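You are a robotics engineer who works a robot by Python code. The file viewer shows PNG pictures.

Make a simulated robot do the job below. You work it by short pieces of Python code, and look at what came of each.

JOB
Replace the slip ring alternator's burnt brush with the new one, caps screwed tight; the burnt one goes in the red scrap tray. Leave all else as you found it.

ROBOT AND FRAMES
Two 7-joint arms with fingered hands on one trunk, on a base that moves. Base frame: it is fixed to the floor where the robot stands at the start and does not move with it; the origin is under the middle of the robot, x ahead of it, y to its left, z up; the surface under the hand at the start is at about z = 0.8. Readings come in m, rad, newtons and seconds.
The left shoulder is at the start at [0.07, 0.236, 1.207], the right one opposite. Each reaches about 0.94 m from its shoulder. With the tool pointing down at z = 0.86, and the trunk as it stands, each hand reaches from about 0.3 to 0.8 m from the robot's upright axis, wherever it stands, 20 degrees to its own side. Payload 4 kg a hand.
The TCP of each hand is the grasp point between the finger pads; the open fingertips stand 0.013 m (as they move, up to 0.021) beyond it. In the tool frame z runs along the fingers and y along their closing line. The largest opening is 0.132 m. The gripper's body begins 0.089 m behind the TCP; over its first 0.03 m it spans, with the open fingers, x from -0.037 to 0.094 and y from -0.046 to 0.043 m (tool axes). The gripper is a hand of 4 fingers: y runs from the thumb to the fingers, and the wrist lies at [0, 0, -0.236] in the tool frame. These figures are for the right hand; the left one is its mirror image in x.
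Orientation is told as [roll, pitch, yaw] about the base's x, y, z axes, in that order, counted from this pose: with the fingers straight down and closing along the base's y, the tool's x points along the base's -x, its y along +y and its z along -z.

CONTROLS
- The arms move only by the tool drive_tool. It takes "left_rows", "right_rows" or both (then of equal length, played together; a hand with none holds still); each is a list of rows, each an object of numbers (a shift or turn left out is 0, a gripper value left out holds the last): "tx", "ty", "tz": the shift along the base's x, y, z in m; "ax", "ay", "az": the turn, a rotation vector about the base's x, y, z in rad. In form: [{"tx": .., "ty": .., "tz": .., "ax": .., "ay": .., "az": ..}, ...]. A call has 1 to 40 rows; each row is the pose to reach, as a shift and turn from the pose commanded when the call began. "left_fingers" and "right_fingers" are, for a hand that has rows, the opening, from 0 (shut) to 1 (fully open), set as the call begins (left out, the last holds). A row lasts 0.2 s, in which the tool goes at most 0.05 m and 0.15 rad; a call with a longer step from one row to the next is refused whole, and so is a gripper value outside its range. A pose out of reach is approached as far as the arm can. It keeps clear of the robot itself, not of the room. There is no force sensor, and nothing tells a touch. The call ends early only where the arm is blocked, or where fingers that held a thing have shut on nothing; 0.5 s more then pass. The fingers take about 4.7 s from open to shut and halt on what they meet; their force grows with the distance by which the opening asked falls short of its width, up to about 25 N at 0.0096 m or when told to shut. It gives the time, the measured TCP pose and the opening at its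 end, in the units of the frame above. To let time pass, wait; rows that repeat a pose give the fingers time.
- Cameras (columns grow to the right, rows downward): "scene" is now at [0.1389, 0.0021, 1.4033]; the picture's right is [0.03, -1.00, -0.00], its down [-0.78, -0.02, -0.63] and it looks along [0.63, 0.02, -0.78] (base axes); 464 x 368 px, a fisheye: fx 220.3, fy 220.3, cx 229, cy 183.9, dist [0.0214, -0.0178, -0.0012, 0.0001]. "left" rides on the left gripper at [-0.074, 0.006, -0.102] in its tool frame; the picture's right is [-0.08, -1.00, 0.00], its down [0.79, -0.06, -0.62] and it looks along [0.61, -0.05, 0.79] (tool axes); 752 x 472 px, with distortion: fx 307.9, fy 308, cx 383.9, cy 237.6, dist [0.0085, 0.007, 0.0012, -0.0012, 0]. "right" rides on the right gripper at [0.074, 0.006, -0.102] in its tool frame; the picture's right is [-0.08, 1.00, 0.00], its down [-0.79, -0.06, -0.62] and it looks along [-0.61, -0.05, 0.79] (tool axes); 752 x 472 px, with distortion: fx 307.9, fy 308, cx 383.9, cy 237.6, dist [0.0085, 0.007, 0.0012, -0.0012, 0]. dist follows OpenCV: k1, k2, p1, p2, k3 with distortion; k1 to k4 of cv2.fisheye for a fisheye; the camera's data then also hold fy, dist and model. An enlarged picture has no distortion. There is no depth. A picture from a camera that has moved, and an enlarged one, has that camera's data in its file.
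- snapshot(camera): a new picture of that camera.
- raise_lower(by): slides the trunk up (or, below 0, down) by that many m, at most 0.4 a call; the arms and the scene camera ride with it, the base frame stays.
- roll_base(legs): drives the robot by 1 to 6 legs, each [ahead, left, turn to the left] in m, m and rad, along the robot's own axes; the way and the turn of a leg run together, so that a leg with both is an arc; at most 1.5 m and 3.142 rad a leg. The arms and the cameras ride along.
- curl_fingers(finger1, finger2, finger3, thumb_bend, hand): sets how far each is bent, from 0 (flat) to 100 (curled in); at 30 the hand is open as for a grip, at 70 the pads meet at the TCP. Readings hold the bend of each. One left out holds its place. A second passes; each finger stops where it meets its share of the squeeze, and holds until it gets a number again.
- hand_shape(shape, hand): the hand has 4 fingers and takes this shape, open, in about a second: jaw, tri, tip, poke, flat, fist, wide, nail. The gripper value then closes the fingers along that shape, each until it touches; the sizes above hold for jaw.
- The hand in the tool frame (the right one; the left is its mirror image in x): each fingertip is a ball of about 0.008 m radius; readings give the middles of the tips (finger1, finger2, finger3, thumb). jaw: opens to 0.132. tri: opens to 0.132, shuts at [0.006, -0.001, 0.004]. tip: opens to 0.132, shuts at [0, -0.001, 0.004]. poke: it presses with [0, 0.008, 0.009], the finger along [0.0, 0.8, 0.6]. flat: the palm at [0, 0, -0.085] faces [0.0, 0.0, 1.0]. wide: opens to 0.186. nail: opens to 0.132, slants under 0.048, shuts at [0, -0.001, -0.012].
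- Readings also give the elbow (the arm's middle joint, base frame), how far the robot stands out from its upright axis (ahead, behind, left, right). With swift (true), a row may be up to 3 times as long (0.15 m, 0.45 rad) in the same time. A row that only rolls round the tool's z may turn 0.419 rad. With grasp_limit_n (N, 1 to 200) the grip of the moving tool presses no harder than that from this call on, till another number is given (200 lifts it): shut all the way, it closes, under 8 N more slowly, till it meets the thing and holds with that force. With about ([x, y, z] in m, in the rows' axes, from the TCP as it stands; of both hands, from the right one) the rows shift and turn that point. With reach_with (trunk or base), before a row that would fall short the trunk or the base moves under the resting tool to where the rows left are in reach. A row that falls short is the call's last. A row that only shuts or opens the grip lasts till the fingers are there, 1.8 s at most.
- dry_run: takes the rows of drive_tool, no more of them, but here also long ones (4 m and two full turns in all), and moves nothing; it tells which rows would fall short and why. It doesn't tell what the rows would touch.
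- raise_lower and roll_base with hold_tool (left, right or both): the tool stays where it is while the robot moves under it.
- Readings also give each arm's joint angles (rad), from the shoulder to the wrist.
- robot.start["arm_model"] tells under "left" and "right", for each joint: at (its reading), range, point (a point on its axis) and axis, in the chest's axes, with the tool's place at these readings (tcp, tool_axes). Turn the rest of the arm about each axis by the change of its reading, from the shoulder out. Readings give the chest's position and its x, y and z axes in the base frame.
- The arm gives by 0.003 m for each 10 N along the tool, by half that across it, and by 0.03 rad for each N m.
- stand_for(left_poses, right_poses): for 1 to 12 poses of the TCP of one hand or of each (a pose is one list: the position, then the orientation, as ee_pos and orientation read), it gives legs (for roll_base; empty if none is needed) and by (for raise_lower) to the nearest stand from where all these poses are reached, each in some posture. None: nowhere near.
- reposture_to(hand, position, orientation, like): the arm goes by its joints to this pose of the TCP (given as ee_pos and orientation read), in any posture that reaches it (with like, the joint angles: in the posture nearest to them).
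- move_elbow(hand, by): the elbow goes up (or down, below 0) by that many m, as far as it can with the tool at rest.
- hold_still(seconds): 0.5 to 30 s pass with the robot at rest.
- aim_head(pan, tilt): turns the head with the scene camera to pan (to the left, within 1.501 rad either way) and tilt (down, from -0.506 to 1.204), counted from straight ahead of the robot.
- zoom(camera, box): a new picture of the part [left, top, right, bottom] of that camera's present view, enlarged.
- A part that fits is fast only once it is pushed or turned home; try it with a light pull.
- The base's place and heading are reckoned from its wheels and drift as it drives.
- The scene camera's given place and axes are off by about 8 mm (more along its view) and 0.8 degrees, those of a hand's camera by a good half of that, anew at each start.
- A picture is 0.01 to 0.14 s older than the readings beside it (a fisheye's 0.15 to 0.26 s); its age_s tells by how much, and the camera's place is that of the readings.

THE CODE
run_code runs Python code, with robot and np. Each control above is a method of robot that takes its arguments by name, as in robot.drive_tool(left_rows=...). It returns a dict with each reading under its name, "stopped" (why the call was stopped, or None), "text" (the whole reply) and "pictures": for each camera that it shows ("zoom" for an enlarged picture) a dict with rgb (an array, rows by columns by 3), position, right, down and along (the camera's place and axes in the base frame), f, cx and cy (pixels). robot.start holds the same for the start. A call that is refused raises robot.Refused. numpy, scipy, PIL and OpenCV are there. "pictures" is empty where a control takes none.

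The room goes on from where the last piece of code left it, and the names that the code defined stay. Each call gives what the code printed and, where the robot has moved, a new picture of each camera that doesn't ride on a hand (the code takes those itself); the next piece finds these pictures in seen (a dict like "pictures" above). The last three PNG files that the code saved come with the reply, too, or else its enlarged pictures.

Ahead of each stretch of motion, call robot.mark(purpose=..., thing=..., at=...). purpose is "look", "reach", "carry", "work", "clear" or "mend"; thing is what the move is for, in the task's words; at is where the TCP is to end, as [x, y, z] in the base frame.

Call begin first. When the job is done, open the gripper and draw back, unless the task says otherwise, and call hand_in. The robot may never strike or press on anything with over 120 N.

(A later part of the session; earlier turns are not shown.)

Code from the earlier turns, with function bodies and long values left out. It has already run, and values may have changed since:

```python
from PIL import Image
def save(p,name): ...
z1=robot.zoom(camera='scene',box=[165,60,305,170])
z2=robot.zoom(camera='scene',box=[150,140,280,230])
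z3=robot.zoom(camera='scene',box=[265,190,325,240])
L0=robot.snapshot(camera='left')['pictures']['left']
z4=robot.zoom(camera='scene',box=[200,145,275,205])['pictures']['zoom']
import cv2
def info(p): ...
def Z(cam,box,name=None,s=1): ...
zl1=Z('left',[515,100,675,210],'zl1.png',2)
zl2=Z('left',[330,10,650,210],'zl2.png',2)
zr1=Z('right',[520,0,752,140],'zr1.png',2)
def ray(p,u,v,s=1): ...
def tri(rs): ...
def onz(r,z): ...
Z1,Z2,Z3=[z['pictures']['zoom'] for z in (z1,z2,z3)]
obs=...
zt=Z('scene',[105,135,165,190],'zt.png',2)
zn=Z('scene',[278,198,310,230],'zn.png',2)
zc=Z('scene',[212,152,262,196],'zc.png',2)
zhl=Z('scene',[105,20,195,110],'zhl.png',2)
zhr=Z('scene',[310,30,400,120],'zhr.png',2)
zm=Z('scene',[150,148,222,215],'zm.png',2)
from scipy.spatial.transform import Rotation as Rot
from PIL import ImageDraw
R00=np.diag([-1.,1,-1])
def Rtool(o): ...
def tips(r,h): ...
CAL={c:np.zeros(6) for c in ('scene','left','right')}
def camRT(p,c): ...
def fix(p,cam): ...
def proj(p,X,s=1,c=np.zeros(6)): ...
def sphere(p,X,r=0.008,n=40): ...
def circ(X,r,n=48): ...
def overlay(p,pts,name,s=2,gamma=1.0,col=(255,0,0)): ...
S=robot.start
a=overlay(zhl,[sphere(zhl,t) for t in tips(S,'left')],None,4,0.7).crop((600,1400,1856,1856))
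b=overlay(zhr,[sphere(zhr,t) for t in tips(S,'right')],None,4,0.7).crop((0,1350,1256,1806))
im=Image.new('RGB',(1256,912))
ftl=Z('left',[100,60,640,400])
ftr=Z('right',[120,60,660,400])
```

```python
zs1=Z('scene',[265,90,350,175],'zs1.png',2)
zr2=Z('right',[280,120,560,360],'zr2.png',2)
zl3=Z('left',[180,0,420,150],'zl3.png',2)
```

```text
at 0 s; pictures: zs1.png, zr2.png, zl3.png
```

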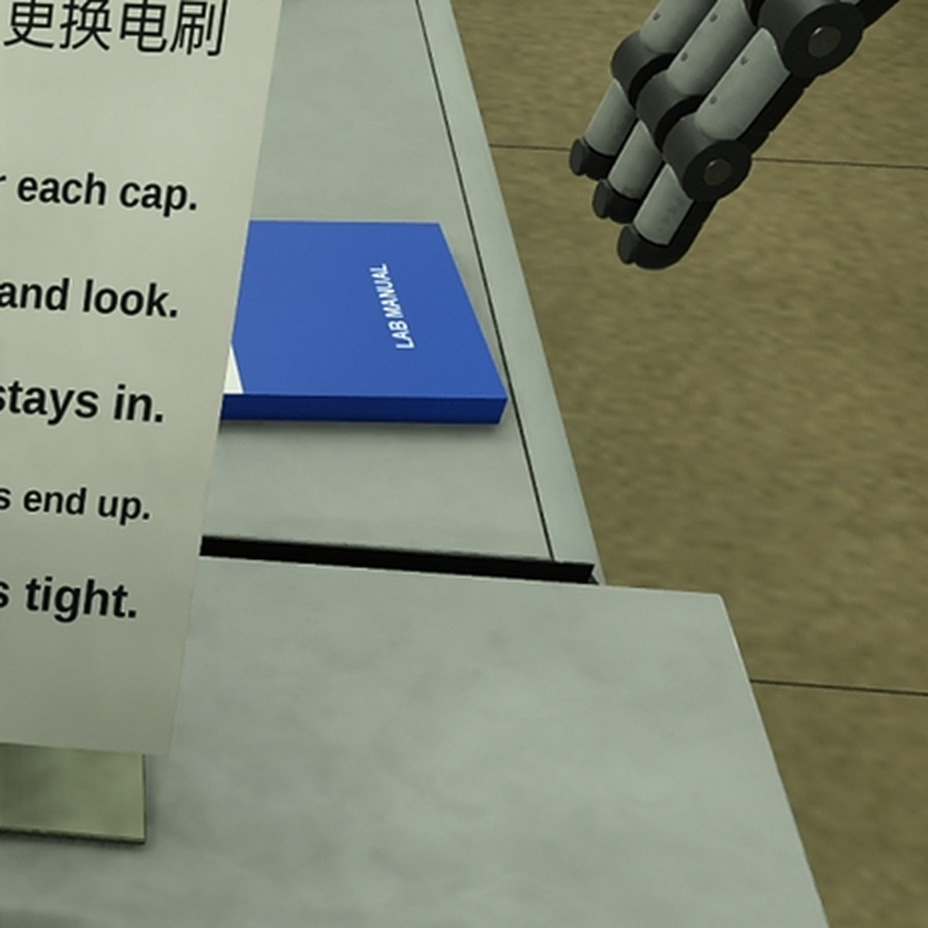

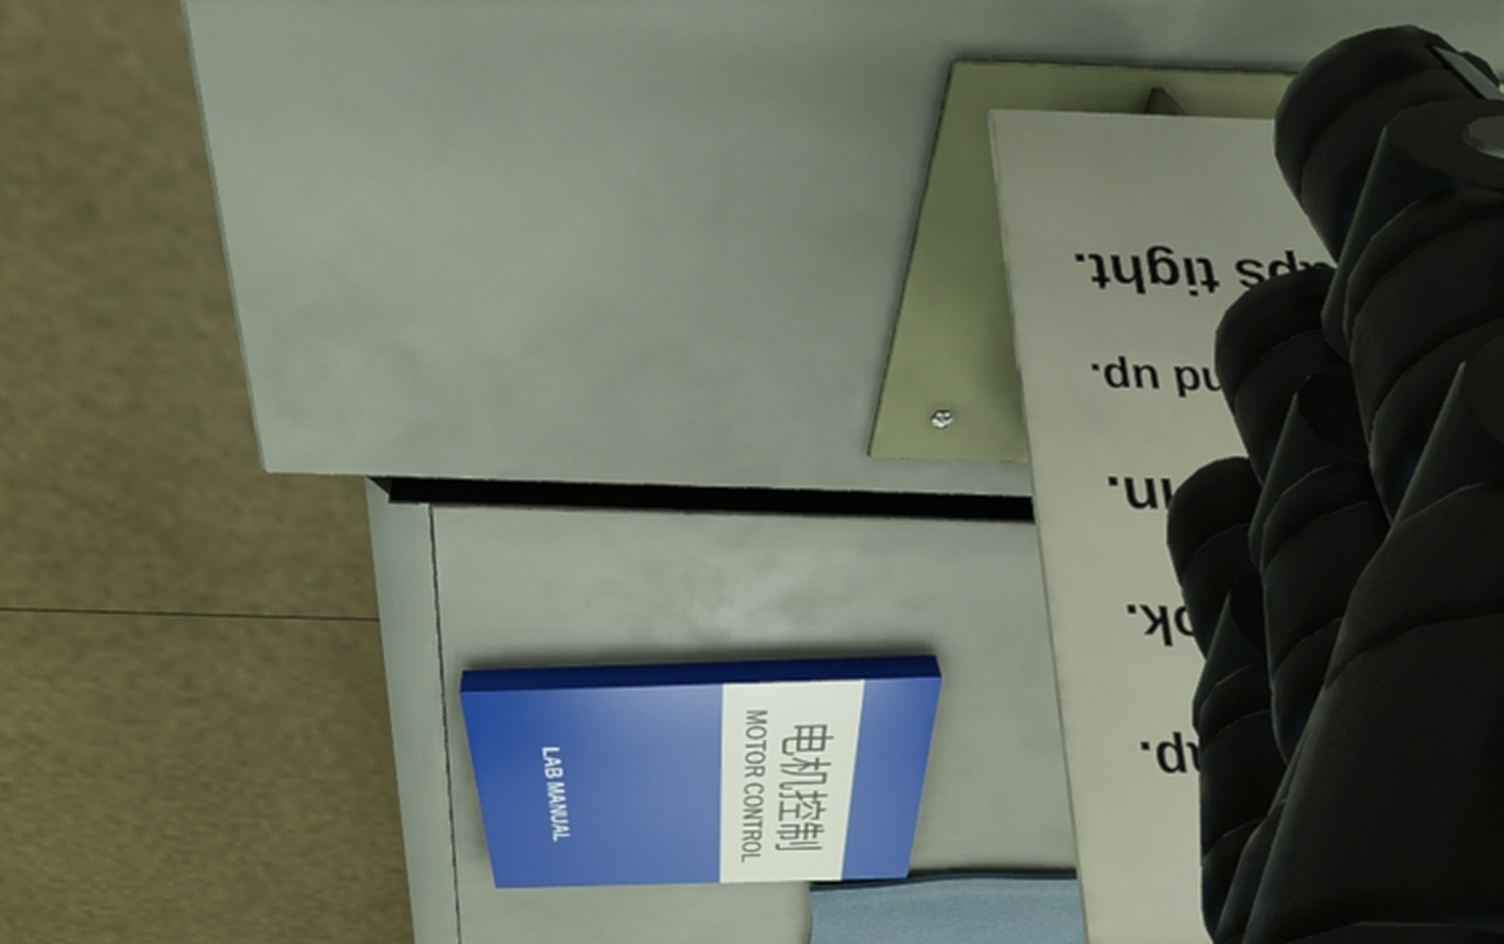

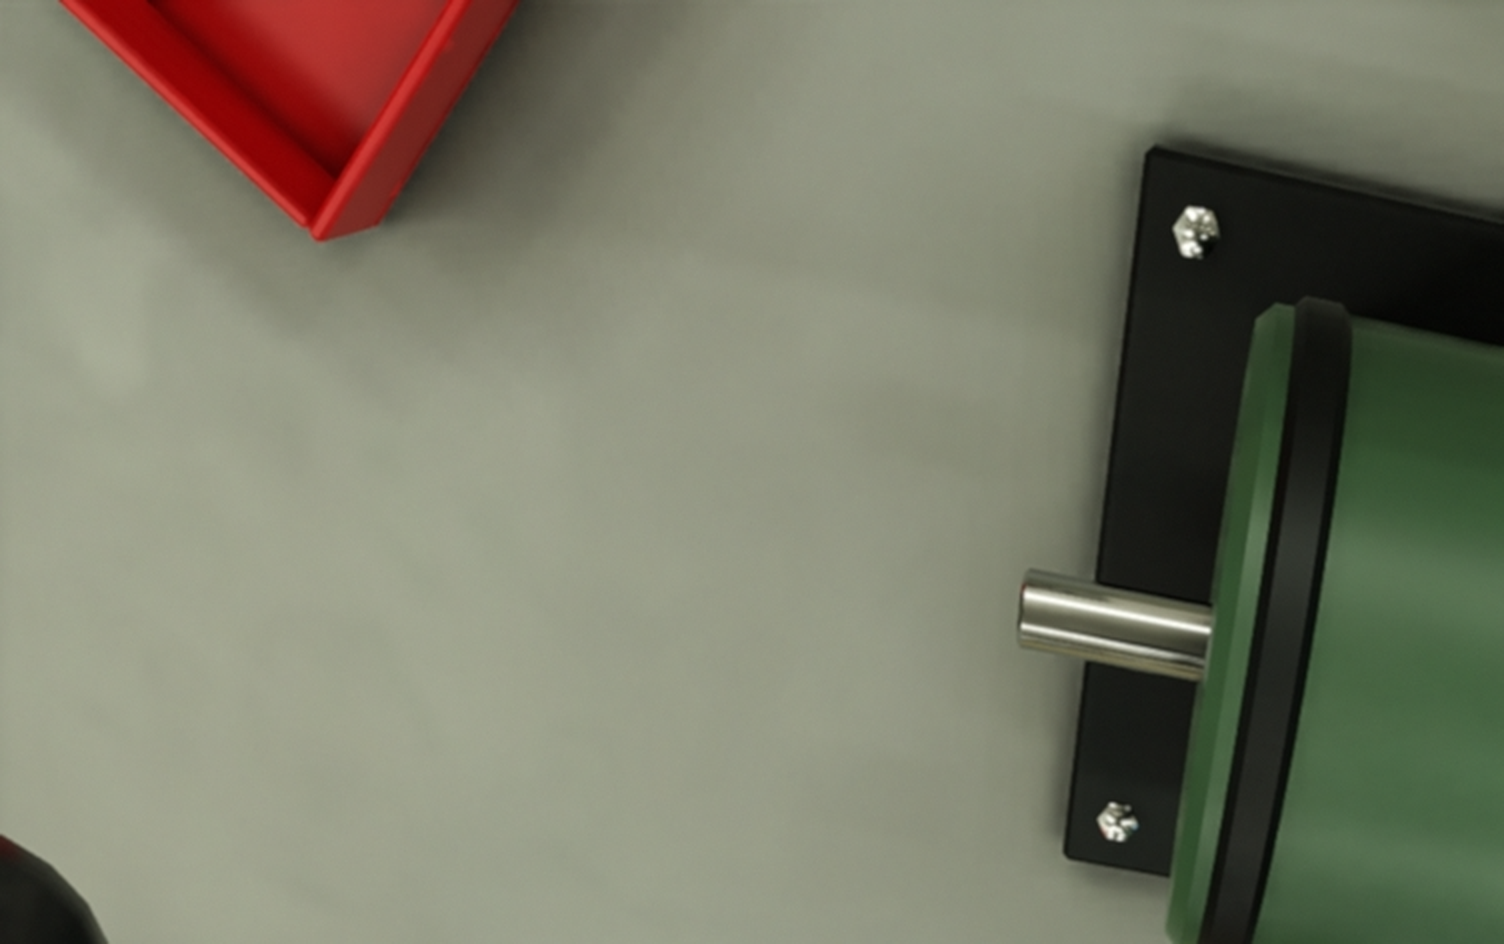

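```python
from scipy.optimize import least_squares
OBS=[]; KNOWN={}
def ob(name,cam,p,u,v,s=2,sig=0.0012): OBS.append(dict(n=name,cam=cam,p=p,u=u,v=v,s=s,sig=sig))
for k,v in obs.items():
    for (p,u,vv,s) in v:
        cam='scene' if p['position'][0]<0.2 else ('left' if p['position'][1]>0 else 'right')
        if k=='bFL' and cam=='scene': continue
        if k in('brass','nBR','nFL','nFR') and cam=='scene': continue
        ob(k,cam,p,u,vv,s,0.002 if 'cap' in k else 0.0012)
ob('bFL','scene',zm,185,688); ob('brass','scene',zn,518,373); ob('nBR','scene',zn,602,435); ob('nFL','scene',zn,326,557); ob('nFR','scene',zn,617,591)
for n,a,b in [('tblBR',(721,596),(266,471)),('bk1',(507,399),(460,692)),('bk2',(440,224),(496,887)),('sb',(145,839),(952,62)),('sg',(170,754),(992,110)),('d5',(132,613),(1080,258)),('d4',(146,517),(1096,366)),('d3',(159,419),(1113,481)),('d2',(174,314),(1132,607)),('d1',(193,207),(1146,744))]:
    ob(n,'scene',zs1,*a); ob(n,'right',zr2,*b)
ob('tray1','scene',zt,461,632); ob('tray1','left',zl3,319,236); ob('tray1b','scene',zt,494,699); ob('tray1b','left',zl3,381,225)
for h,zz,pts in [('left',zhl,[(275,187),(236,241),(193,297),(961,240)]),('right',zhr,[(240,286),(211,234),(183,186),(848,232)])]:
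    off=(600,1400) if h=='left' else (0,1350)
    for i,(u,v) in enumerate(pts):
        KNOWN[f'{h}{i}']=tips(S,h)[i]; ob(f'{h}{i}','scene',zz,u+off[0],v+off[1],4,0.002)
for h,zz,pts in [('left',ftl,[(200,260),(256,415),(301,540),(1280,478)]),('right',ftr,[(1278,248),(1226,412),(1184,538),(183,477)])]:
    for i,(u,v) in enumerate(pts): ob(f'{h}{i}',h,zz,u,v,2,0.006)
SAMEZ=[['capA','capB'],['bBR','bFR','bFL','bBL'],['nBR','nFL','nFR','nBL'],['tblBR','tray1b']]
PTS={}
def BA(verbose=True):
    global PTS
    cams=['scene','left','right']
    cnt={}
    for o in OBS: cnt.setdefault(o['n'],set()).add(tuple(np.round(o['p']['position'],2)))
    names=[n for n in cnt if n not in KNOWN and len(cnt[n])>=2]
    use=[o for o in OBS if o['n'] in names or o['n'] in KNOWN]
    for o in use:
        if 'dc' not in o:
            p=o['p']; R=np.c_[p['right'],p['down'],p['along']]; U,_,Vt=np.linalg.svd(R)
            o['dc']=np.linalg.solve(R,ray(p,o['u'],o['v'],o['s'])[1]); o['dc']/=np.linalg.norm(o['dc']); o['R']=U@Vt; o['key']=(o['cam'],)+tuple(p['position'])
    keys=sorted({o['key'] for o in use})
    X0=[PTS.get(n,None) if n in PTS else tri([ray(o['p'],o['u'],o['v'],o['s']) for o in use if o['n']==n])[0] for n in names]
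    x0=np.r_[np.concatenate([CAL[c] for c in cams]),np.zeros(6*len(keys)),np.ravel(X0)]
    ci=np.array([cams.index(o['cam']) for o in use]); ki=np.array([keys.index(o['key']) for o in use])
    alln=names+list(KNOWN); ni=np.array([alln.index(o['n']) for o in use]); KX=np.array(list(KNOWN.values()))
    Rs=np.array([o['R'] for o in use]); Ps=np.array([o['p']['position'] for o in use]); DC=np.array([o['dc'] for o in use]); SG=np.array([o['sig'] for o in use])
    pri=np.r_[[.006,.006,.012,.01,.01,.01],[.004,.004,.006,.006,.006,.006]*2]; kp=np.tile([.0004]*3+[.0012]*3,len(keys))
    def res(x,raw=False):
        c=x[:18].reshape(3,6)[ci]+x[18:18+6*len(keys)].reshape(-1,6)[ki]; X=np.r_[x[18+6*len(keys):].reshape(-1,3),KX]
        xc=np.einsum('nji,nj->ni',Rs,X[ni]-Ps)-c[:,:3]; xc=Rot.from_rotvec(-c[:,3:]).apply(xc); xc/=np.linalg.norm(xc,axis=1)[:,None]
        r=(xc-DC)/SG[:,None]
        if raw: return np.linalg.norm(r,axis=1)
        e=[]
        for g in SAMEZ:
            z=np.array([X[alln.index(n),2] for n in g if n in alln]); 
            if len(z)>1: e+=list((z-z.mean())/0.0005)
        return np.r_[r.ravel(),x[:18]/pri,x[18:18+6*len(keys)]/kp,e]
    s=least_squares(res,x0,x_scale=0.001,loss='soft_l1',f_scale=2)
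    sd=np.sqrt(np.diag(np.linalg.inv(s.jac.T@s.jac)))
    for i,c in enumerate(cams): CAL[c]=s.x[6*i:6*i+6]; print(c,CAL[c],'+-',sd[6*i:6*i+6])
    X=s.x[18+6*len(keys):].reshape(-1,3); SD=sd[18+6*len(keys):].reshape(-1,3); PTS=dict(zip(names,X))
    rr=res(s.x,True)
    for n in alln:
        if verbose is True or (verbose and n in verbose): print(n,PTS.get(n,''),SD[names.index(n)] if n in names else '',[round(float(r),1) for r,o in zip(rr,use) if o['n']==n])
BA()
```

```text
scene [ 0.0015  0.0026 -0.0179  0.0146 -0.0064  0.0114] +- [0.0023 0.0025 0.0014 0.0047 0.0031 0.0022]
left [ 0.0038 -0.0012  0.0046  0.0012 -0.0015  0.0058] +- [0.0009 0.0009 0.0009 0.0044 0.0027 0.003 ]
right [ 0.0056  0.0003  0.0086  0.0031 -0.0003 -0.0027] +- [0.001  0.0008 0.0009 0.0043 0.0039 0.0029]
capA [0.5859 0.028  0.9508] [0.0012 0.001  0.0014] [0.3, 0.2]
capB [ 0.5783 -0.0416  0.9507] [0.0013 0.0011 0.0014] [0.5, 0.3]
bBR [ 0.6291 -0.1002  0.8139] [0.0016 0.0009 0.0017] [0.4, 0.3, 0.1]
bFR [ 0.5141 -0.0874  0.814 ] [0.0016 0.001  0.0018] [0.2, 0.2]
bFL [0.5515 0.2463 0.8139] [0.0015 0.0009 0.0017] [0.1, 0.1]
brass [ 0.49   -0.197   0.8578] [0.0016 0.0013 0.0021] [0.0, 0.0]
nBR [ 0.5044 -0.2267  0.814 ] [0.0017 0.0014 0.0022] [0.3, 0.4]
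nFL [ 0.475  -0.1671  0.8141] [0.0016 0.0012 0.0022] [0.1, 0.1]
nFR [ 0.4676 -0.2222  0.8142] [0.0017 0.0014 0.0022] [0.5, 0.6]
tblBR [ 0.8944 -0.492   0.8009] [0.0033 0.0026 0.0028] [0.6, 0.3]
bk1 [ 1.0427 -0.4189  0.8148] [0.0081 0.0034 0.0068] [0.3, 0.2]
bk2 [ 1.2248 -0.4234  0.8166] [0.0137 0.0045 0.0088] [0.2, 0.1]
sb [ 0.7183 -0.1827  0.8031] [0.002  0.0011 0.0027] [0.8, 0.4]
sg [ 0.7145 -0.1822  0.8596] [0.0018 0.001  0.0023] [0.3, 0.2]
d5 [ 0.7461 -0.1623  0.9085] [0.0017 0.001  0.0021] [0.0, 0.0]
d4 [ 0.7652 -0.1645  0.9424] [0.0018 0.0009 0.002 ] [0.3, 0.2]
d3 [ 0.7845 -0.1664  0.9753] [0.0018 0.0009 0.0019] [0.5, 0.2]
d2 [ 0.8032 -0.1688  1.0097] [0.0019 0.0009 0.0018] [0.1, 0.1]
d1 [ 0.8223 -0.1725  1.0431] [0.002  0.0009 0.0018] [0.1, 0.0]
tray1 [0.6561 0.3957 0.8303] [0.0017 0.0015 0.0025] [0.4, 0.2]
tray1b [0.6553 0.3953 0.801 ] [0.0018 0.0016 0.0027] [0.7, 0.3]
left0   [0.4, 0.6]
left1   [0.4, 0.3]
left2   [0.3, 1.2]
left3   [0.9, 0.6]
right0   [0.4, 0.5]
right1   [0.5, 0.4]
right2   [1.1, 1.0]
right3   [0.1, 0.4]
at 0 s; pictures: none, as the robot has not moved
```

```python
ax=(PTS['bFL']-PTS['bFR']); ax[2]=0; ax/=np.linalg.norm(ax); nx=np.array([ax[1],-ax[0],0]); print(ax,np.arctan2(-ax[0],ax[1]))
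up=np.array([0,0,1.])
shaft=tri([ray(fix(zm,'scene'),116,377,2),ray(fix(zl3,'left'),1022,608,2)]); print('shaft',shaft)
print('tray',[onz(ray(fix(zt,'scene'),*uv,2),0.830) for uv in [(461,632),(232,416),(509,265),(745,458)]])
print('post', tri([ray(fix(zc,'scene'),853,400,2),ray(fix(zl1,'left'),1178,335,2)]))
A,B=PTS['capA'],PTS['capB']
cs=[circ(c-up*h,0.018) for c in (A,B) for h in (0.001,0.03)]
t=np.linspace(0,2*np.pi,80)
c0=A+ax*0.035; c0[2]=shaft[0][2]
cs.append(c0+0.058*(np.outer(np.cos(t),nx)+np.outer(np.sin(t),up)))
overlay(fix(zc,'scene'),cs,'o1.png',2,0.6); overlay(fix(zl1,'left'),cs,'o2.png',2,0.6)
print([m for m in dir(robot) if not m.startswith('_')])
```

```text
[0.1116 0.9938 0.    ] -0.1118156158105421
shaft (array([0.6112, 0.262 , 0.8755]), [0.0008, 0.0008])
tray [array([0.6561, 0.3953, 0.83  ]), array([0.7468, 0.4978, 0.83  ]), array([0.8201, 0.4327, 0.83  ]), array([0.7297, 0.3304, 0.83  ])]
post (array([ 0.6003, -0.0852,  0.9125]), [0.0001, 0.0001])
['Refused', 'start']
at 0 s; pictures: o1.png, o2.png
```

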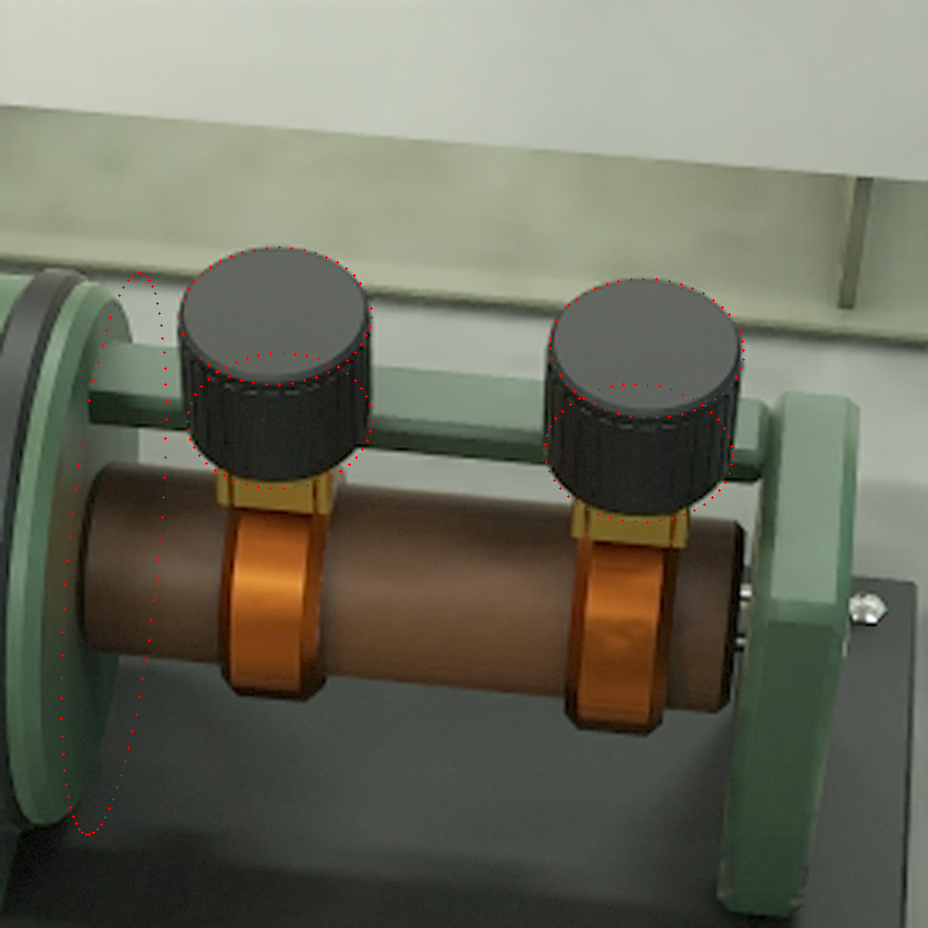

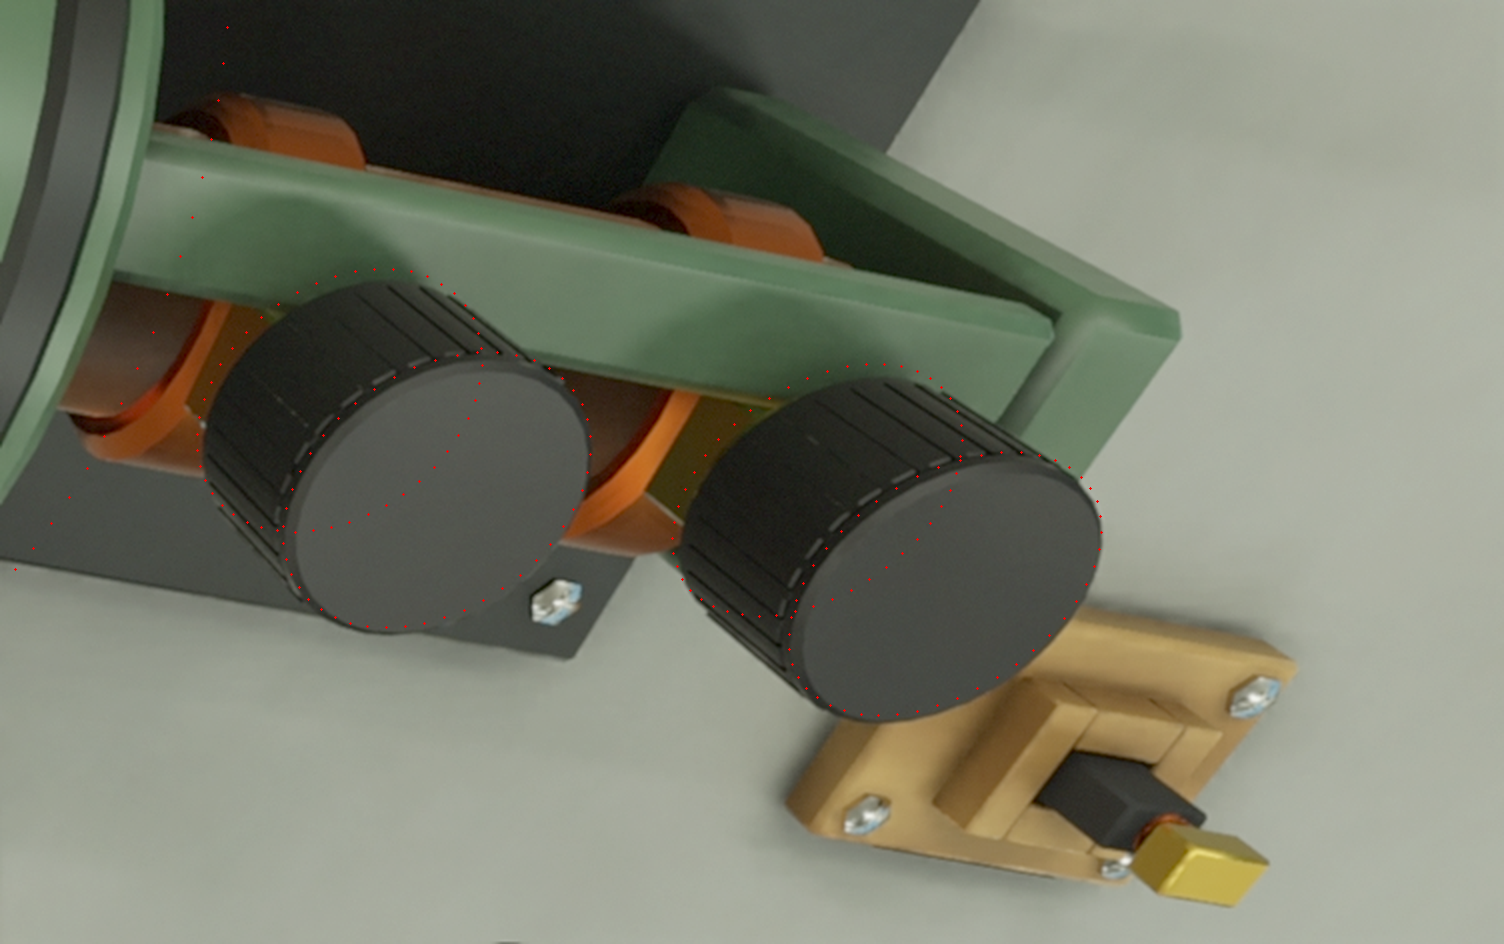

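```python
from scipy.interpolate import CubicSpline, PchipInterpolator
CMD={h:[np.array(S[h+'_ee_pos'],float),np.array(S[h+'_orientation'],float)] for h in('left','right')}
last=S
def rows_from(h,poses,start=None):
    p0,o0=start or CMD[h]; R0=Rot.from_euler('xyz',o0); out=[]; prev=np.zeros(3)
    for P in poses:
        rv=(Rot.from_euler('xyz',P[3:])*R0.inv()).as_rotvec(); a=np.linalg.norm(rv)
        if a>1e-6:
            c=[rv/a*(a+2*np.pi*k) for k in(-2,-1,0,1)]; rv=min(c,key=lambda v:np.linalg.norm(v-prev))
        prev=rv; d=np.array(P[:3])-p0
        out.append(dict(zip(['tx','ty','tz','ax','ay','az'],[float(x) for x in np.r_[d,rv]])))
    return out
def path(h,wps,v=0.04,w=0.13,n=None,start=None):
    P=np.array([np.r_[tuple(start or CMD[h])]]+[np.array(x,float) for x in wps])
    seg=np.maximum(np.linalg.norm(np.diff(P[:,:3],axis=0),axis=1)/v,np.linalg.norm(np.diff(P[:,3:],axis=0),axis=1)/w)+1e-6
    s=np.r_[0,np.cumsum(seg)]; f=PchipInterpolator(s,P); D=f(np.linspace(0,s[-1],400))
    L=np.r_[0,np.cumsum(np.maximum(np.linalg.norm(np.diff(D[:,:3],axis=0),axis=1)/v,np.linalg.norm(np.diff(D[:,3:],axis=0),axis=1)/w)+1e-9)]
    def prof(n):
        i=np.arange(n); return np.minimum(1,np.minimum((i+1)/3,(n-i)/3))
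    if n is None:
        n=1
        while prof(n).sum()<L[-1]: n+=1
    u=np.cumsum(prof(n)); u=u/u[-1]*L[-1]
    return np.array([np.interp(u,L,D[:,k]) for k in range(6)]).T
def rep(r,hs=('left','right')):
    print('t',r.get('time'),'stopped',r['stopped'])
    for h in hs:
        print(h,r[h+'_ee_pos'],r[h+'_orientation'],'w',r[h+'_gripper_width'],'cmd',CMD[h][0],CMD[h][1]); print('  q',r[h+'_joint angles'],'tips',r[h+'_fingertips'],'bend',r[h+'_bend'])
def drive(left=None,right=None,**kw):
    global last
    hs=[]
    for h,P in(('left',left),('right',right)):
        if P is not None: kw[h+'_rows']=rows_from(h,P); hs.append((h,P))
    r=robot.drive_tool(**kw); last=r
    for h,P in hs: CMD[h]=[np.array(P[-1][:3],float),np.array(P[-1][3:],float)]
    rep(r,[h for h,_ in hs])
    if r['stopped']: print(r['text'])
    return r
def dry(left=None,right=None):
    kw={h+'_rows':rows_from(h,P) for h,P in(('left',left),('right',right)) if P is not None}
    r=robot.dry_run(**kw); print(r['text']); return r
for y0 in (-0.5,-0.2,0,0.3):
    r=dry(right=[[B[0],B[1],1.0,0,0,y0],[B[0],B[1],0.945,0,0,y0]]+[[B[0],B[1],0.945,0,0,y0+0.3*i] for i in range(1,26)])
print(r.keys())
```

```text
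Traceback (most recent call last):
  File "code10", line 44, in <module>
    r=dry(right=[[B[0],B[1],1.0,0,0,y0],[B[0],B[1],0.945,0,0,y0]]+[[B[0],B[1],0.945,0,0,y0+0.3*i] for i in range(1,26)])
  File "code10", line 42, in dry
    r=robot.dry_run(**kw); print(r['text']); return r
Refused: 6.999968782352629 is not a number from -6.98132 to 6.98132
at 0 s; pictures: none, as the robot has not moved
```

```python
for y0 in (-0.5,-0.2,0,0.3):
    r=dry(right=[[B[0],B[1],1.0,0,0,y0],[B[0],B[1],0.945,0,0,y0]]+[[B[0],B[1],0.945,0,0,y0+0.3*i] for i in range(1,22)])
print(r.keys())
```

```text
right hand would fall short: row 1, 2, 3, 4, 5, 6, 7, 8, 9, 10, 11, 12, 13, 14, 15, 16, 17, 18, 19, 20, 21, 22, 23 (row 1: the arm would meet the robot's body; short by 0.244 m and 0.384 rad; another posture of the arm reaches the last pose; with reach_with the robot looks for a place from which the rows are in reach)
right fingertips at the last pose, as now bent (base frame): [[0.59, 0.035, 0.941], [0.61, 0.024, 0.941], [0.631, 0.013, 0.941], [0.541, -0.108, 0.942]]
right hand would fall short: row 1, 2, 3, 4, 5, 6, 7, 8, 9, 10, 11, 12, 13, 14, 15, 16, 17, 18, 19, 20, 21, 22, 23 (row 1: the arm would meet the robot's body; short by 0.245 m and 0.157 rad; another posture of the arm reaches the last pose; with reach_with the robot looks for a place from which the rows are in reach)
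right fingertips at the last pose, as now bent (base frame): [[0.567, 0.035, 0.941], [0.589, 0.031, 0.941], [0.612, 0.027, 0.941], [0.562, -0.115, 0.942]]
right hand would fall short: row 1, 2, 3, 4, 5, 6, 7, 8, 9, 10, 11, 12, 13, 14, 15, 16, 17, 18, 19, 20, 21, 22, 23 (row 1: the arm would meet the robot's body; short by 0.245 m and 0.0 rad; another posture of the arm reaches the last pose; with reach_with the robot looks for a place from which the rows are in reach)
right fingertips at the last pose, as now bent (base frame): [[0.552, 0.032, 0.941], [0.575, 0.032, 0.941], [0.598, 0.033, 0.941], [0.577, -0.117, 0.942]]
right hand would fall short: row 1, 2, 3, 4, 5, 6, 7, 8, 9, 10, 11, 12, 13, 14, 15, 16, 17, 18, 19, 20, 21, 22, 23 (row 1: the arm would meet the robot's body; short by 0.247 m and 0.227 rad; another posture of the arm reaches the last pose; with reach_with the robot looks for a place from which the rows are in reach)
right fingertips at the last pose, as now bent (base frame): [[0.531, 0.021, 0.941], [0.553, 0.029, 0.941], [0.575, 0.036, 0.941], [0.599, -0.113, 0.942]]
dict_keys(['stopped', 'text', 'right hand would fall short', 'right fingertips at the last pose, as now bent (base frame)', 'pictures'])
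at 0 s; pictures: scene
```

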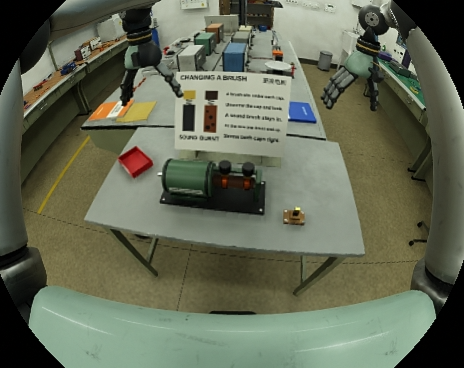

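```python
AM=S['arm_model']
def fk(h,q,chest=None,axes=None):
    m=AM[h]; R=np.eye(3); t=np.zeros(3); pts=[]; axs=[]
    for i in range(7):
        a=np.array(m['axis'][i]); a=a/np.linalg.norm(a); p=np.array(m['point'][i]); pts.append(R@p+t); axs.append(R@a)
        Ri=cv2.Rodrigues(a*(q[i]-m['at'][i]))[0]; t=t+R@(p-Ri@p); R=R@Ri
    C=np.array(axes if axes is not None else S['chest axes']).T; c=np.array(chest if chest is not None else S['chest position'])
    return C@(R@np.array(m['tcp'])+t)+c, C@R@np.array(m['tool_axes']).T, np.array(pts)@C.T+c, np.array(axs)@C.T
for h in('left','right'): print(fk(h,S[h+'_joint angles'])[:3])
def iks(h,pos,yaw,dz=0,n=40,seed=0):
    rg=np.array(AM[h]['range']); rng=np.random.default_rng(seed); ch=np.array(S['chest position'])+[0,0,dz]; Rt=Rtool([0,0,yaw]); out=[]
    lo,hi=rg[:,0].copy(),rg[:,1].copy(); lo[6]=-7;hi[6]=7
    def f(q):
        p,R,_,_=fk(h,q,ch); return np.r_[p-pos,0.3*Rot.from_matrix(R@Rt.T).as_rotvec()]
    def J(q):
        p,R,P,Ax=fk(h,q,ch); return np.r_[np.cross(Ax,p-P).T,0.3*Ax.T]
    for i in range(n):
        s=least_squares(f,rng.uniform(rg[:,0],rg[:,1]),J,bounds=(lo,hi),max_nfev=60)
        if s.cost<1e-8:
            q=s.x; q[6]=(q[6]+np.pi)%(2*np.pi)-np.pi; out.append((q,fk(h,q,ch)[2][3]))
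    return sorted(out,key=lambda x:x[1][2])
np.set_printoptions(precision=3,suppress=True,linewidth=160)
for dz in(0,0.12,0.24):
    print('dz',dz)
    for q,e in iks('right',np.array([B[0],B[1],0.945]),0,dz): print(q,e)
print(robot.stand_for(right_poses=[[B[0],B[1],0.945,0,0,y] for y in(0,1.5,3,-1.5)]+[[A[0],A[1],0.945,0,0,y] for y in(0,1.5,3,-1.5)],left_poses=[[B[0],B[1],0.945,0,0,1.46],[0.49,-0.197,0.86,0,0,1.46],[0.738,0.414,0.86,0,0,1.46]])['text'])
```

```text
(array([0.6309, 0.2195, 1.1651]), array([[-1.    , -0.001 ,  0.0033],
       [-0.001 ,  1.    , -0.    ],
       [-0.0033, -0.    , -1.    ]]), array([[0.0705, 0.1621, 1.2069],
       [0.0705, 0.2354, 1.207 ],
       [0.144 , 0.2514, 1.2792],
       [0.3349, 0.2697, 1.4318],
       [0.5955, 0.1625, 1.4426],
       [0.6302, 0.2195, 1.4014],
       [0.6303, 0.2195, 1.3464]]))
(array([ 0.6113, -0.31  ,  1.1657]), array([[-1.    ,  0.0017,  0.0045],
       [ 0.0017,  1.    ,  0.0017],
       [-0.0045,  0.0017, -1.    ]]), array([[ 0.0705, -0.1624,  1.207 ],
       [ 0.0705, -0.2357,  1.207 ],
       [ 0.1428, -0.221 ,  1.2806],
       [ 0.3293, -0.2093,  1.4394],
       [ 0.5682, -0.3587,  1.4475],
       [ 0.6102, -0.3104,  1.402 ],
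       [ 0.6104, -0.3103,  1.347 ]]))
dz 0
[ 1.795  0.19  -1.774  1.34  -1.466  0.251  1.141] [ 0.41  -0.271  1.278]
[ 1.804  0.189 -1.789  1.344 -1.453  0.262  1.146] [ 0.41  -0.271  1.281]
[ 1.872  0.175 -1.901  1.374 -1.358  0.344  1.186] [ 0.405 -0.267  1.3  ]
dz 0.12
[ 1.472  0.187 -1.629  1.225 -1.466 -0.065  1.038] [ 0.416 -0.269  1.291]
[ 1.508  0.185 -1.694  1.241 -1.424 -0.015  1.059] [ 0.417 -0.269  1.301]
[ 1.568  0.177 -1.8    1.267 -1.35   0.065  1.098] [ 0.418 -0.267  1.319]
[ 1.654  0.155 -1.952  1.305 -1.235  0.174  1.164] [ 0.418 -0.261  1.344]
dz 0.24
[ 0.666 -0.197 -0.043  0.905 -1.464 -1.699  0.049] [ 0.305 -0.166  1.199]
[ 0.666 -0.196 -0.044  0.904 -1.466 -1.698  0.051] [ 0.305 -0.167  1.199]
[ 1.111  0.111 -1.312  0.923 -1.434 -0.48   0.718] [ 0.386 -0.244  1.299]
[ 1.152  0.117 -1.411  0.943 -1.399 -0.395  0.757] [ 0.391 -0.246  1.31 ]
[ 1.318  0.111 -1.78   1.025 -1.239 -0.094  0.924] [ 0.406 -0.244  1.353]
[ 1.34   0.107 -1.828  1.036 -1.213 -0.058  0.948] [ 0.408 -0.243  1.359]
legs: [[0.15, 0.0, 0.0]]
by: -0.1
at 0 s; pictures: scene
```

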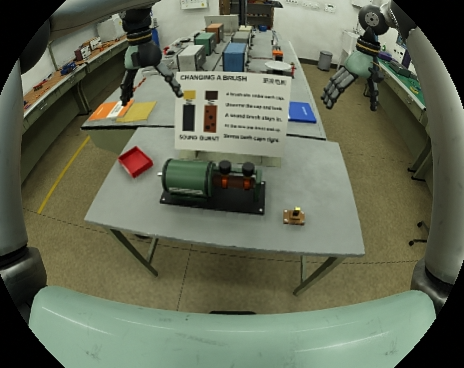

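```python
import time
def nulls(h,pos,yaw,d=(0,0,0),n=60,seed=0,margin=0.0):
    rg=np.array(AM[h]['range']); rng=np.random.default_rng(seed); ch=np.array(S['chest position'])+d; Rt=Rtool([0,0,yaw]); out=[]
    for i in range(n):
        q=rng.uniform(rg[:,0],rg[:,1]); ok=False
        for k in range(25):
            p,R,P,Ax=fk(h,q,ch); e=np.r_[p-pos,0.3*Rot.from_matrix(R@Rt.T).as_rotvec()]
            if np.linalg.norm(e)<1e-4: ok=True;break
            J=np.r_[np.cross(Ax,p-P).T,0.3*Ax.T]; dq=-J.T@np.linalg.solve(J@J.T+1e-5*np.eye(6),e); q=q+dq*min(1,0.7/np.abs(dq).max())
        q=(q+np.pi)%(2*np.pi)-np.pi
        if ok and np.all(q[:6]>rg[:6,0]+margin) and np.all(q[:6]<rg[:6,1]-margin): out.append((q,P[3],P[4]))
    return sorted(out,key=lambda x:x[0][2])
def show(o,k=10):
    for i in sorted(set(np.linspace(0,len(o)-1,k).astype(int))) if o else []: print(*o[i])
t0=time.time()
print('R B'); show(nulls('right',np.array([B[0],B[1],0.945]),0,n=500),16)
print('R start'); show(nulls('right',np.array(S['right_ee_pos']),0,n=300),12)
print('L B'); show(nulls('left',np.array([B[0],B[1],0.945]),0,n=500),16)
print(time.time()-t0)
for wp in ([[0.6,-0.31,1.0,0,0,0],[0.58,-0.2,1.0,0,0,0],[0.58,-0.1,1.0,0,0,0],[B[0],B[1],1.0,0,0,0]],):
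    dry(right=wp)
dry(left=[[0.6,0.22,1.0,0,0,0],[0.58,0.1,1.0,0,0,0],[0.58,0.03,1.0,0,0,0],[B[0],B[1],1.0,0,0,0]])
```

```text
R B
[ 2.245 -0.053 -2.556  1.538 -0.557  0.702  1.616] [ 0.357 -0.2    1.403] [ 0.528 -0.044  1.241]
[ 2.241 -0.048 -2.548  1.536 -0.571  0.699  1.608] [ 0.358 -0.201  1.402] [ 0.528 -0.044  1.241]
[ 2.183  0.012 -2.431  1.512 -0.748  0.656  1.508] [ 0.369 -0.219  1.387] [ 0.53  -0.039  1.244]
[ 2.163  0.029 -2.393  1.503 -0.802  0.639  1.477] [ 0.372 -0.225  1.382] [ 0.532 -0.037  1.244]
[ 2.148  0.041 -2.367  1.497 -0.838  0.627  1.457] [ 0.374 -0.228  1.378] [ 0.532 -0.036  1.245]
[ 2.102  0.075 -2.285  1.477 -0.948  0.586  1.396] [ 0.381 -0.238  1.366] [ 0.536 -0.034  1.247]
[ 2.088  0.083 -2.261  1.471 -0.977  0.573  1.38 ] [ 0.383 -0.24   1.362] [ 0.536 -0.034  1.247]
[ 2.06   0.1   -2.213  1.458 -1.036  0.547  1.348] [ 0.387 -0.245  1.354] [ 0.538 -0.033  1.248]
[ 2.035  0.114 -2.17   1.447 -1.086  0.522  1.321] [ 0.39  -0.249  1.347] [ 0.54  -0.032  1.249]
[ 2.005  0.129 -2.119  1.433 -1.143  0.491  1.291] [ 0.393 -0.254  1.338] [ 0.543 -0.031  1.251]
[ 1.922  0.161 -1.984  1.397 -1.281  0.402  1.222] [ 0.401 -0.263  1.315] [ 0.549 -0.031  1.254]
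[ 1.898  0.169 -1.944  1.386 -1.319  0.374  1.204] [ 0.403 -0.265  1.308] [ 0.551 -0.031  1.254]
[ 1.865  0.177 -1.89   1.371 -1.368  0.336  1.182] [ 0.406 -0.268  1.298] [ 0.554 -0.032  1.255]
[ 1.85   0.181 -1.865  1.365 -1.39   0.318  1.172] [ 0.407 -0.268  1.294] [ 0.556 -0.032  1.256]
[ 1.839  0.183 -1.846  1.36  -1.406  0.304  1.165] [ 0.407 -0.269  1.291] [ 0.557 -0.032  1.256]
[ 1.815  0.187 -1.807  1.349 -1.439  0.276  1.152] [ 0.409 -0.27   1.284] [ 0.559 -0.033  1.257]
R start
[ 2.356 -0.124  2.361  1.092  1.448  0.972  2.44 ] [ 0.332 -0.215  1.437] [ 0.574 -0.359  1.443]
[ 2.388 -0.112  2.424  1.132  1.358  1.021  2.38 ] [ 0.325 -0.217  1.444] [ 0.57  -0.358  1.44 ]
L B
[ 2.221 -0.247 -2.559  1.38  -0.468  0.801 -1.37 ] [0.351 0.134 1.387] [ 0.523 -0.03   1.236]
[ 2.207 -0.233 -2.529  1.374 -0.521  0.792 -1.404] [0.354 0.138 1.385] [ 0.523 -0.032  1.236]
[ 2.17  -0.2   -2.453  1.354 -0.653  0.765 -1.488] [0.362 0.147 1.377] [ 0.524 -0.037  1.238]
[ 2.136 -0.174 -2.389  1.335 -0.759  0.737 -1.557] [0.369 0.154 1.369] [ 0.526 -0.041  1.239]
[ 2.112 -0.158 -2.345  1.32  -0.828  0.715 -1.601] [0.373 0.159 1.363] [ 0.527 -0.043  1.241]
[ 2.098 -0.149 -2.321  1.312 -0.865  0.702 -1.625] [0.375 0.161 1.36 ] [ 0.528 -0.044  1.241]
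[ 2.056 -0.126 -2.247  1.286 -0.973  0.659 -1.694] [0.382 0.167 1.349] [ 0.531 -0.048  1.243]
[ 2.04  -0.119 -2.22   1.276 -1.01   0.642 -1.717] [0.384 0.17  1.345] [ 0.532 -0.049  1.244]
[ 2.019 -0.109 -2.184  1.262 -1.058  0.618 -1.748] [0.387 0.172 1.339] [ 0.534 -0.05   1.245]
[ 1.988 -0.096 -2.131  1.243 -1.124  0.581 -1.789] [0.391 0.176 1.331] [ 0.536 -0.051  1.247]
[ 1.979 -0.092 -2.115  1.237 -1.144  0.569 -1.801] [0.392 0.177 1.328] [ 0.537 -0.051  1.247]
[ 1.973 -0.09  -2.106  1.233 -1.154  0.563 -1.808] [0.393 0.177 1.327] [ 0.538 -0.052  1.248]
[ 1.968 -0.089 -2.098  1.23  -1.164  0.557 -1.814] [0.393 0.178 1.325] [ 0.538 -0.052  1.248]
[ 1.867 -0.06  -1.923  1.164 -1.347  0.416 -1.924] [0.404 0.185 1.297] [ 0.549 -0.053  1.253]
[ 1.844 -0.055 -1.883  1.149 -1.384  0.382 -1.944] [0.405 0.186 1.291] [ 0.551 -0.052  1.254]
[ 1.802 -0.049 -1.808  1.122 -1.448  0.315 -1.979] [0.408 0.188 1.279] [ 0.556 -0.051  1.256]
2.3664815425872803
right hand would fall short: row 2, 3, 4 (row 2: the arm would meet the robot's body; short by 0.083 m and 0.0 rad; another posture of the arm reaches the last pose; with reach_with the robot looks for a place from which the rows are in reach)
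right fingertips at the last pose, as now bent (base frame): [[0.553, 0.032, 0.996], [0.576, 0.032, 0.996], [0.599, 0.032, 0.996], [0.576, -0.117, 0.997]]
every row is in reach
left fingertips at the last pose, as now bent (base frame): [[0.599, 0.033, 0.996], [0.576, 0.033, 0.996], [0.553, 0.033, 0.996], [0.576, -0.117, 0.997]]
at 0 s; pictures: scene
```

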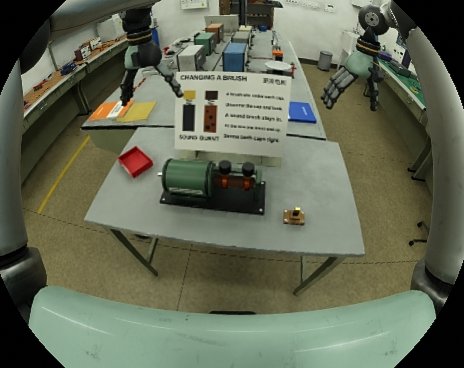

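```python
N=PTS['brass']; TR=np.array([0.738,0.414,0.803])
for C in (A,B):
  for y0 in (-1.3,-1.1,-0.9):
    print(C,y0)
    r=robot.dry_run(left_rows=rows_from('left',[[C[0],C[1],1.0,0,0,y0],[C[0],C[1],0.945,0,0,y0]]+[[C[0],C[1],0.945,0,0,y0+0.3*i] for i in range(1,22)])); print(r['text'].split('\n')[0])
print('new'); show(nulls('left',np.array([N[0],N[1],0.86]),1.46,n=300),6)
r=dry(left=[[B[0],B[1],1.0,0,0,1.46],[0.65,0.3,1.02,0,-0.0,1.46],[TR[0],TR[1],0.9,0,0,1.46],[TR[0],TR[1],0.86,0,0,1.46],[0.65,0.3,1.02,0,0,1.46],[N[0],N[1],1.0,0,0,1.46],[N[0],N[1],0.86,0,0,1.46],[N[0],N[1],1.0,0,0,1.46],[B[0],B[1],1.0,0,0,1.46]])
```

```text
[0.586 0.028 0.951] -1.3
every row is in reach
[0.586 0.028 0.951] -1.1
left hand would fall short: row 23 (row 23: joint 5, 7 at its end (1 is at the shoulder); short by 0.001 m and 0.175 rad; another posture of the arm reaches the last pose; with reach_with the robot looks for a place from which the rows are in reach)
[0.586 0.028 0.951] -0.9
left hand would fall short: row 22, 23 (row 22: joint 5, 7 at its end (1 is at the shoulder); short by 0.001 m and 0.07 rad; another posture of the arm reaches the last pose; with reach_with the robot looks for a place from which the rows are in reach)
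[ 0.578 -0.042  0.951] -1.3
every row is in reach
[ 0.578 -0.042  0.951] -1.1
left hand would fall short: row 23 (row 23: joint 5, 7 at its end (1 is at the shoulder); short by 0.002 m and 0.209 rad; another posture of the arm reaches the last pose; with reach_with the robot looks for a place from which the rows are in reach)
[ 0.578 -0.042  0.951] -0.9
left hand would fall short: row 22, 23 (row 22: joint 5, 7 at its end (1 is at the shoulder); short by 0.002 m and 0.105 rad; another posture of the arm reaches the last pose; with reach_with the robot looks for a place from which the rows are in reach)
new
left hand would fall short: row 3, 4, 5, 6, 7, 8 (row 3: joint 3 at its end (1 is at the shoulder); short by 0.06 m and 0.0 rad; another posture of the arm reaches the last pose; with reach_with the robot looks for a place from which the rows are in reach)
left fingertips at the last pose, as now bent (base frame): [[0.505, -0.01, 0.996], [0.502, -0.032, 0.996], [0.5, -0.055, 0.996], [0.651, -0.049, 0.997]]
at 0 s; pictures: scene
```

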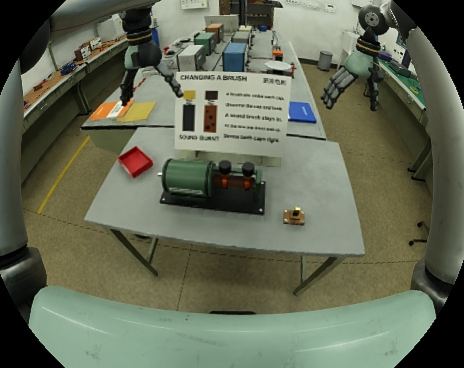

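```python
np.set_printoptions(precision=4,suppress=True,linewidth=160)
P=path('left',[[0.595,0.03,1.06,0,0,-0.9],[B[0],B[1],0.995,0,0,-1.2]],v=0.035,w=0.12)
print(len(P)); dry(left=P)
robot.mark(purpose='reach',thing='right brush cap',at=[float(B[0]),float(B[1]),0.947])
r=drive(left=P,left_fingers=0.42)
L1=robot.snapshot(camera='left')['pictures']['left']; save(L1,'L1.png')
```

```text
13
every row is in reach
left fingertips at the last pose, as now bent (base frame): [[0.653, -0.035, 0.991], [0.645, -0.014, 0.991], [0.637, 0.008, 0.991], [0.505, -0.068, 0.992]]
t 3.6 stopped None
left [0.578, -0.0395, 0.9953] [-0.002, -0.005, -1.195] w 0.055 cmd [ 0.5783 -0.0416  0.995 ] [ 0.   0.  -1.2]
  q [2.189, -0.119, -2.274, 1.332, -0.925, 0.764, -2.847] tips [[-0.0228, 0.035, 0.0048], [0.0001, 0.0344, 0.005], [0.0231, 0.0355, 0.0052], [0.0002, -0.0372, 0.0042]] bend [53.0, 53.0, 53.0, 53.0]
at 4 s; pictures: scene, L1.png
```

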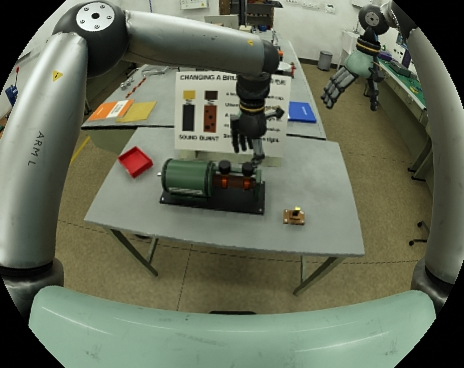

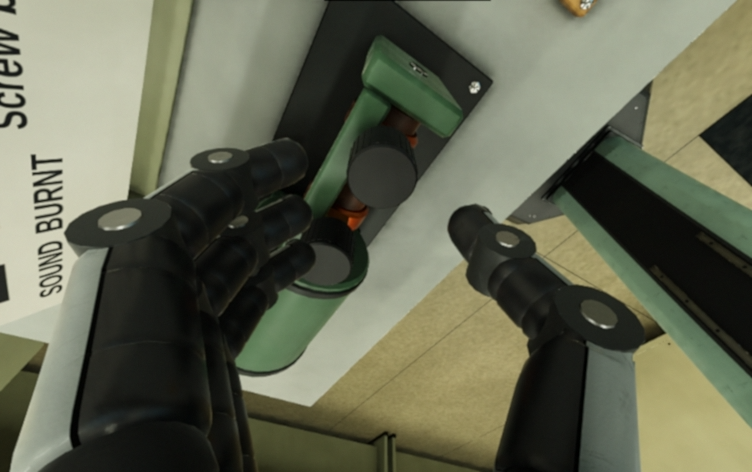

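```python
r1=r
zl4=Z('left',[260,60,540,300]); zs4=Z('scene',[212,120,282,190])
print(r['chest position'],r['robot x, y, heading'],zs4['position'])
cs=[circ(c-up*h,0.018) for c in (A,B) for h in (0.001,)]
pl=fix(zl4,'left'); ps=fix(zs4,'scene')
overlay(pl,cs+[sphere(pl,t) for t in tips(r,'left')]+[[PTS['bFR']]],'o1.png',2,0.6)
overlay(ps,cs+[sphere(ps,t) for t in tips(r,'left')],'o2.png',2,0.6)
def totool(r,h,X): return (np.array(X)-np.array(r[h+'_ee_pos']))@Rtool(r[h+'_orientation'])
def raytool(r,h,ry): return totool(r,h,ry[0]), ry[1]@Rtool(r[h+'_orientation'])
for rr,pic,uvs in((r,L1,[(220,157),(119,218)]),(S,L0,[(132,158),(87,226)])):
  for uv in uvs:
    o,d=raytool(rr,'left',ray(fix(pic,'left'),*uv)); print(o+d*(-0.033-o[0])/d[0])
for uv in [(191,161),(249,156),(66,236),(171,210)]:
    o,d=raytool(r,'left',ray(fix(L1,'left'),*uv)); print('edge',o+d*(-0.032-o[0])/d[0])
```

```text
[0.0069, -0.0002, 1.2068] [-0.0031, -0.0016, 0.0] [0.1388 0.001  1.403 ]
[-0.033   0.0447 -0.0139]
[-0.033   0.0516 -0.0452]
[-0.033   0.067  -0.0207]
[-0.033   0.0566 -0.0504]
edge [-0.032   0.0521 -0.0156]
edge [-0.032   0.0383 -0.0098]
edge [-0.032   0.058  -0.0503]
edge [-0.032   0.0448 -0.0399]
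at 4 s; pictures: o1.png, o2.png
```

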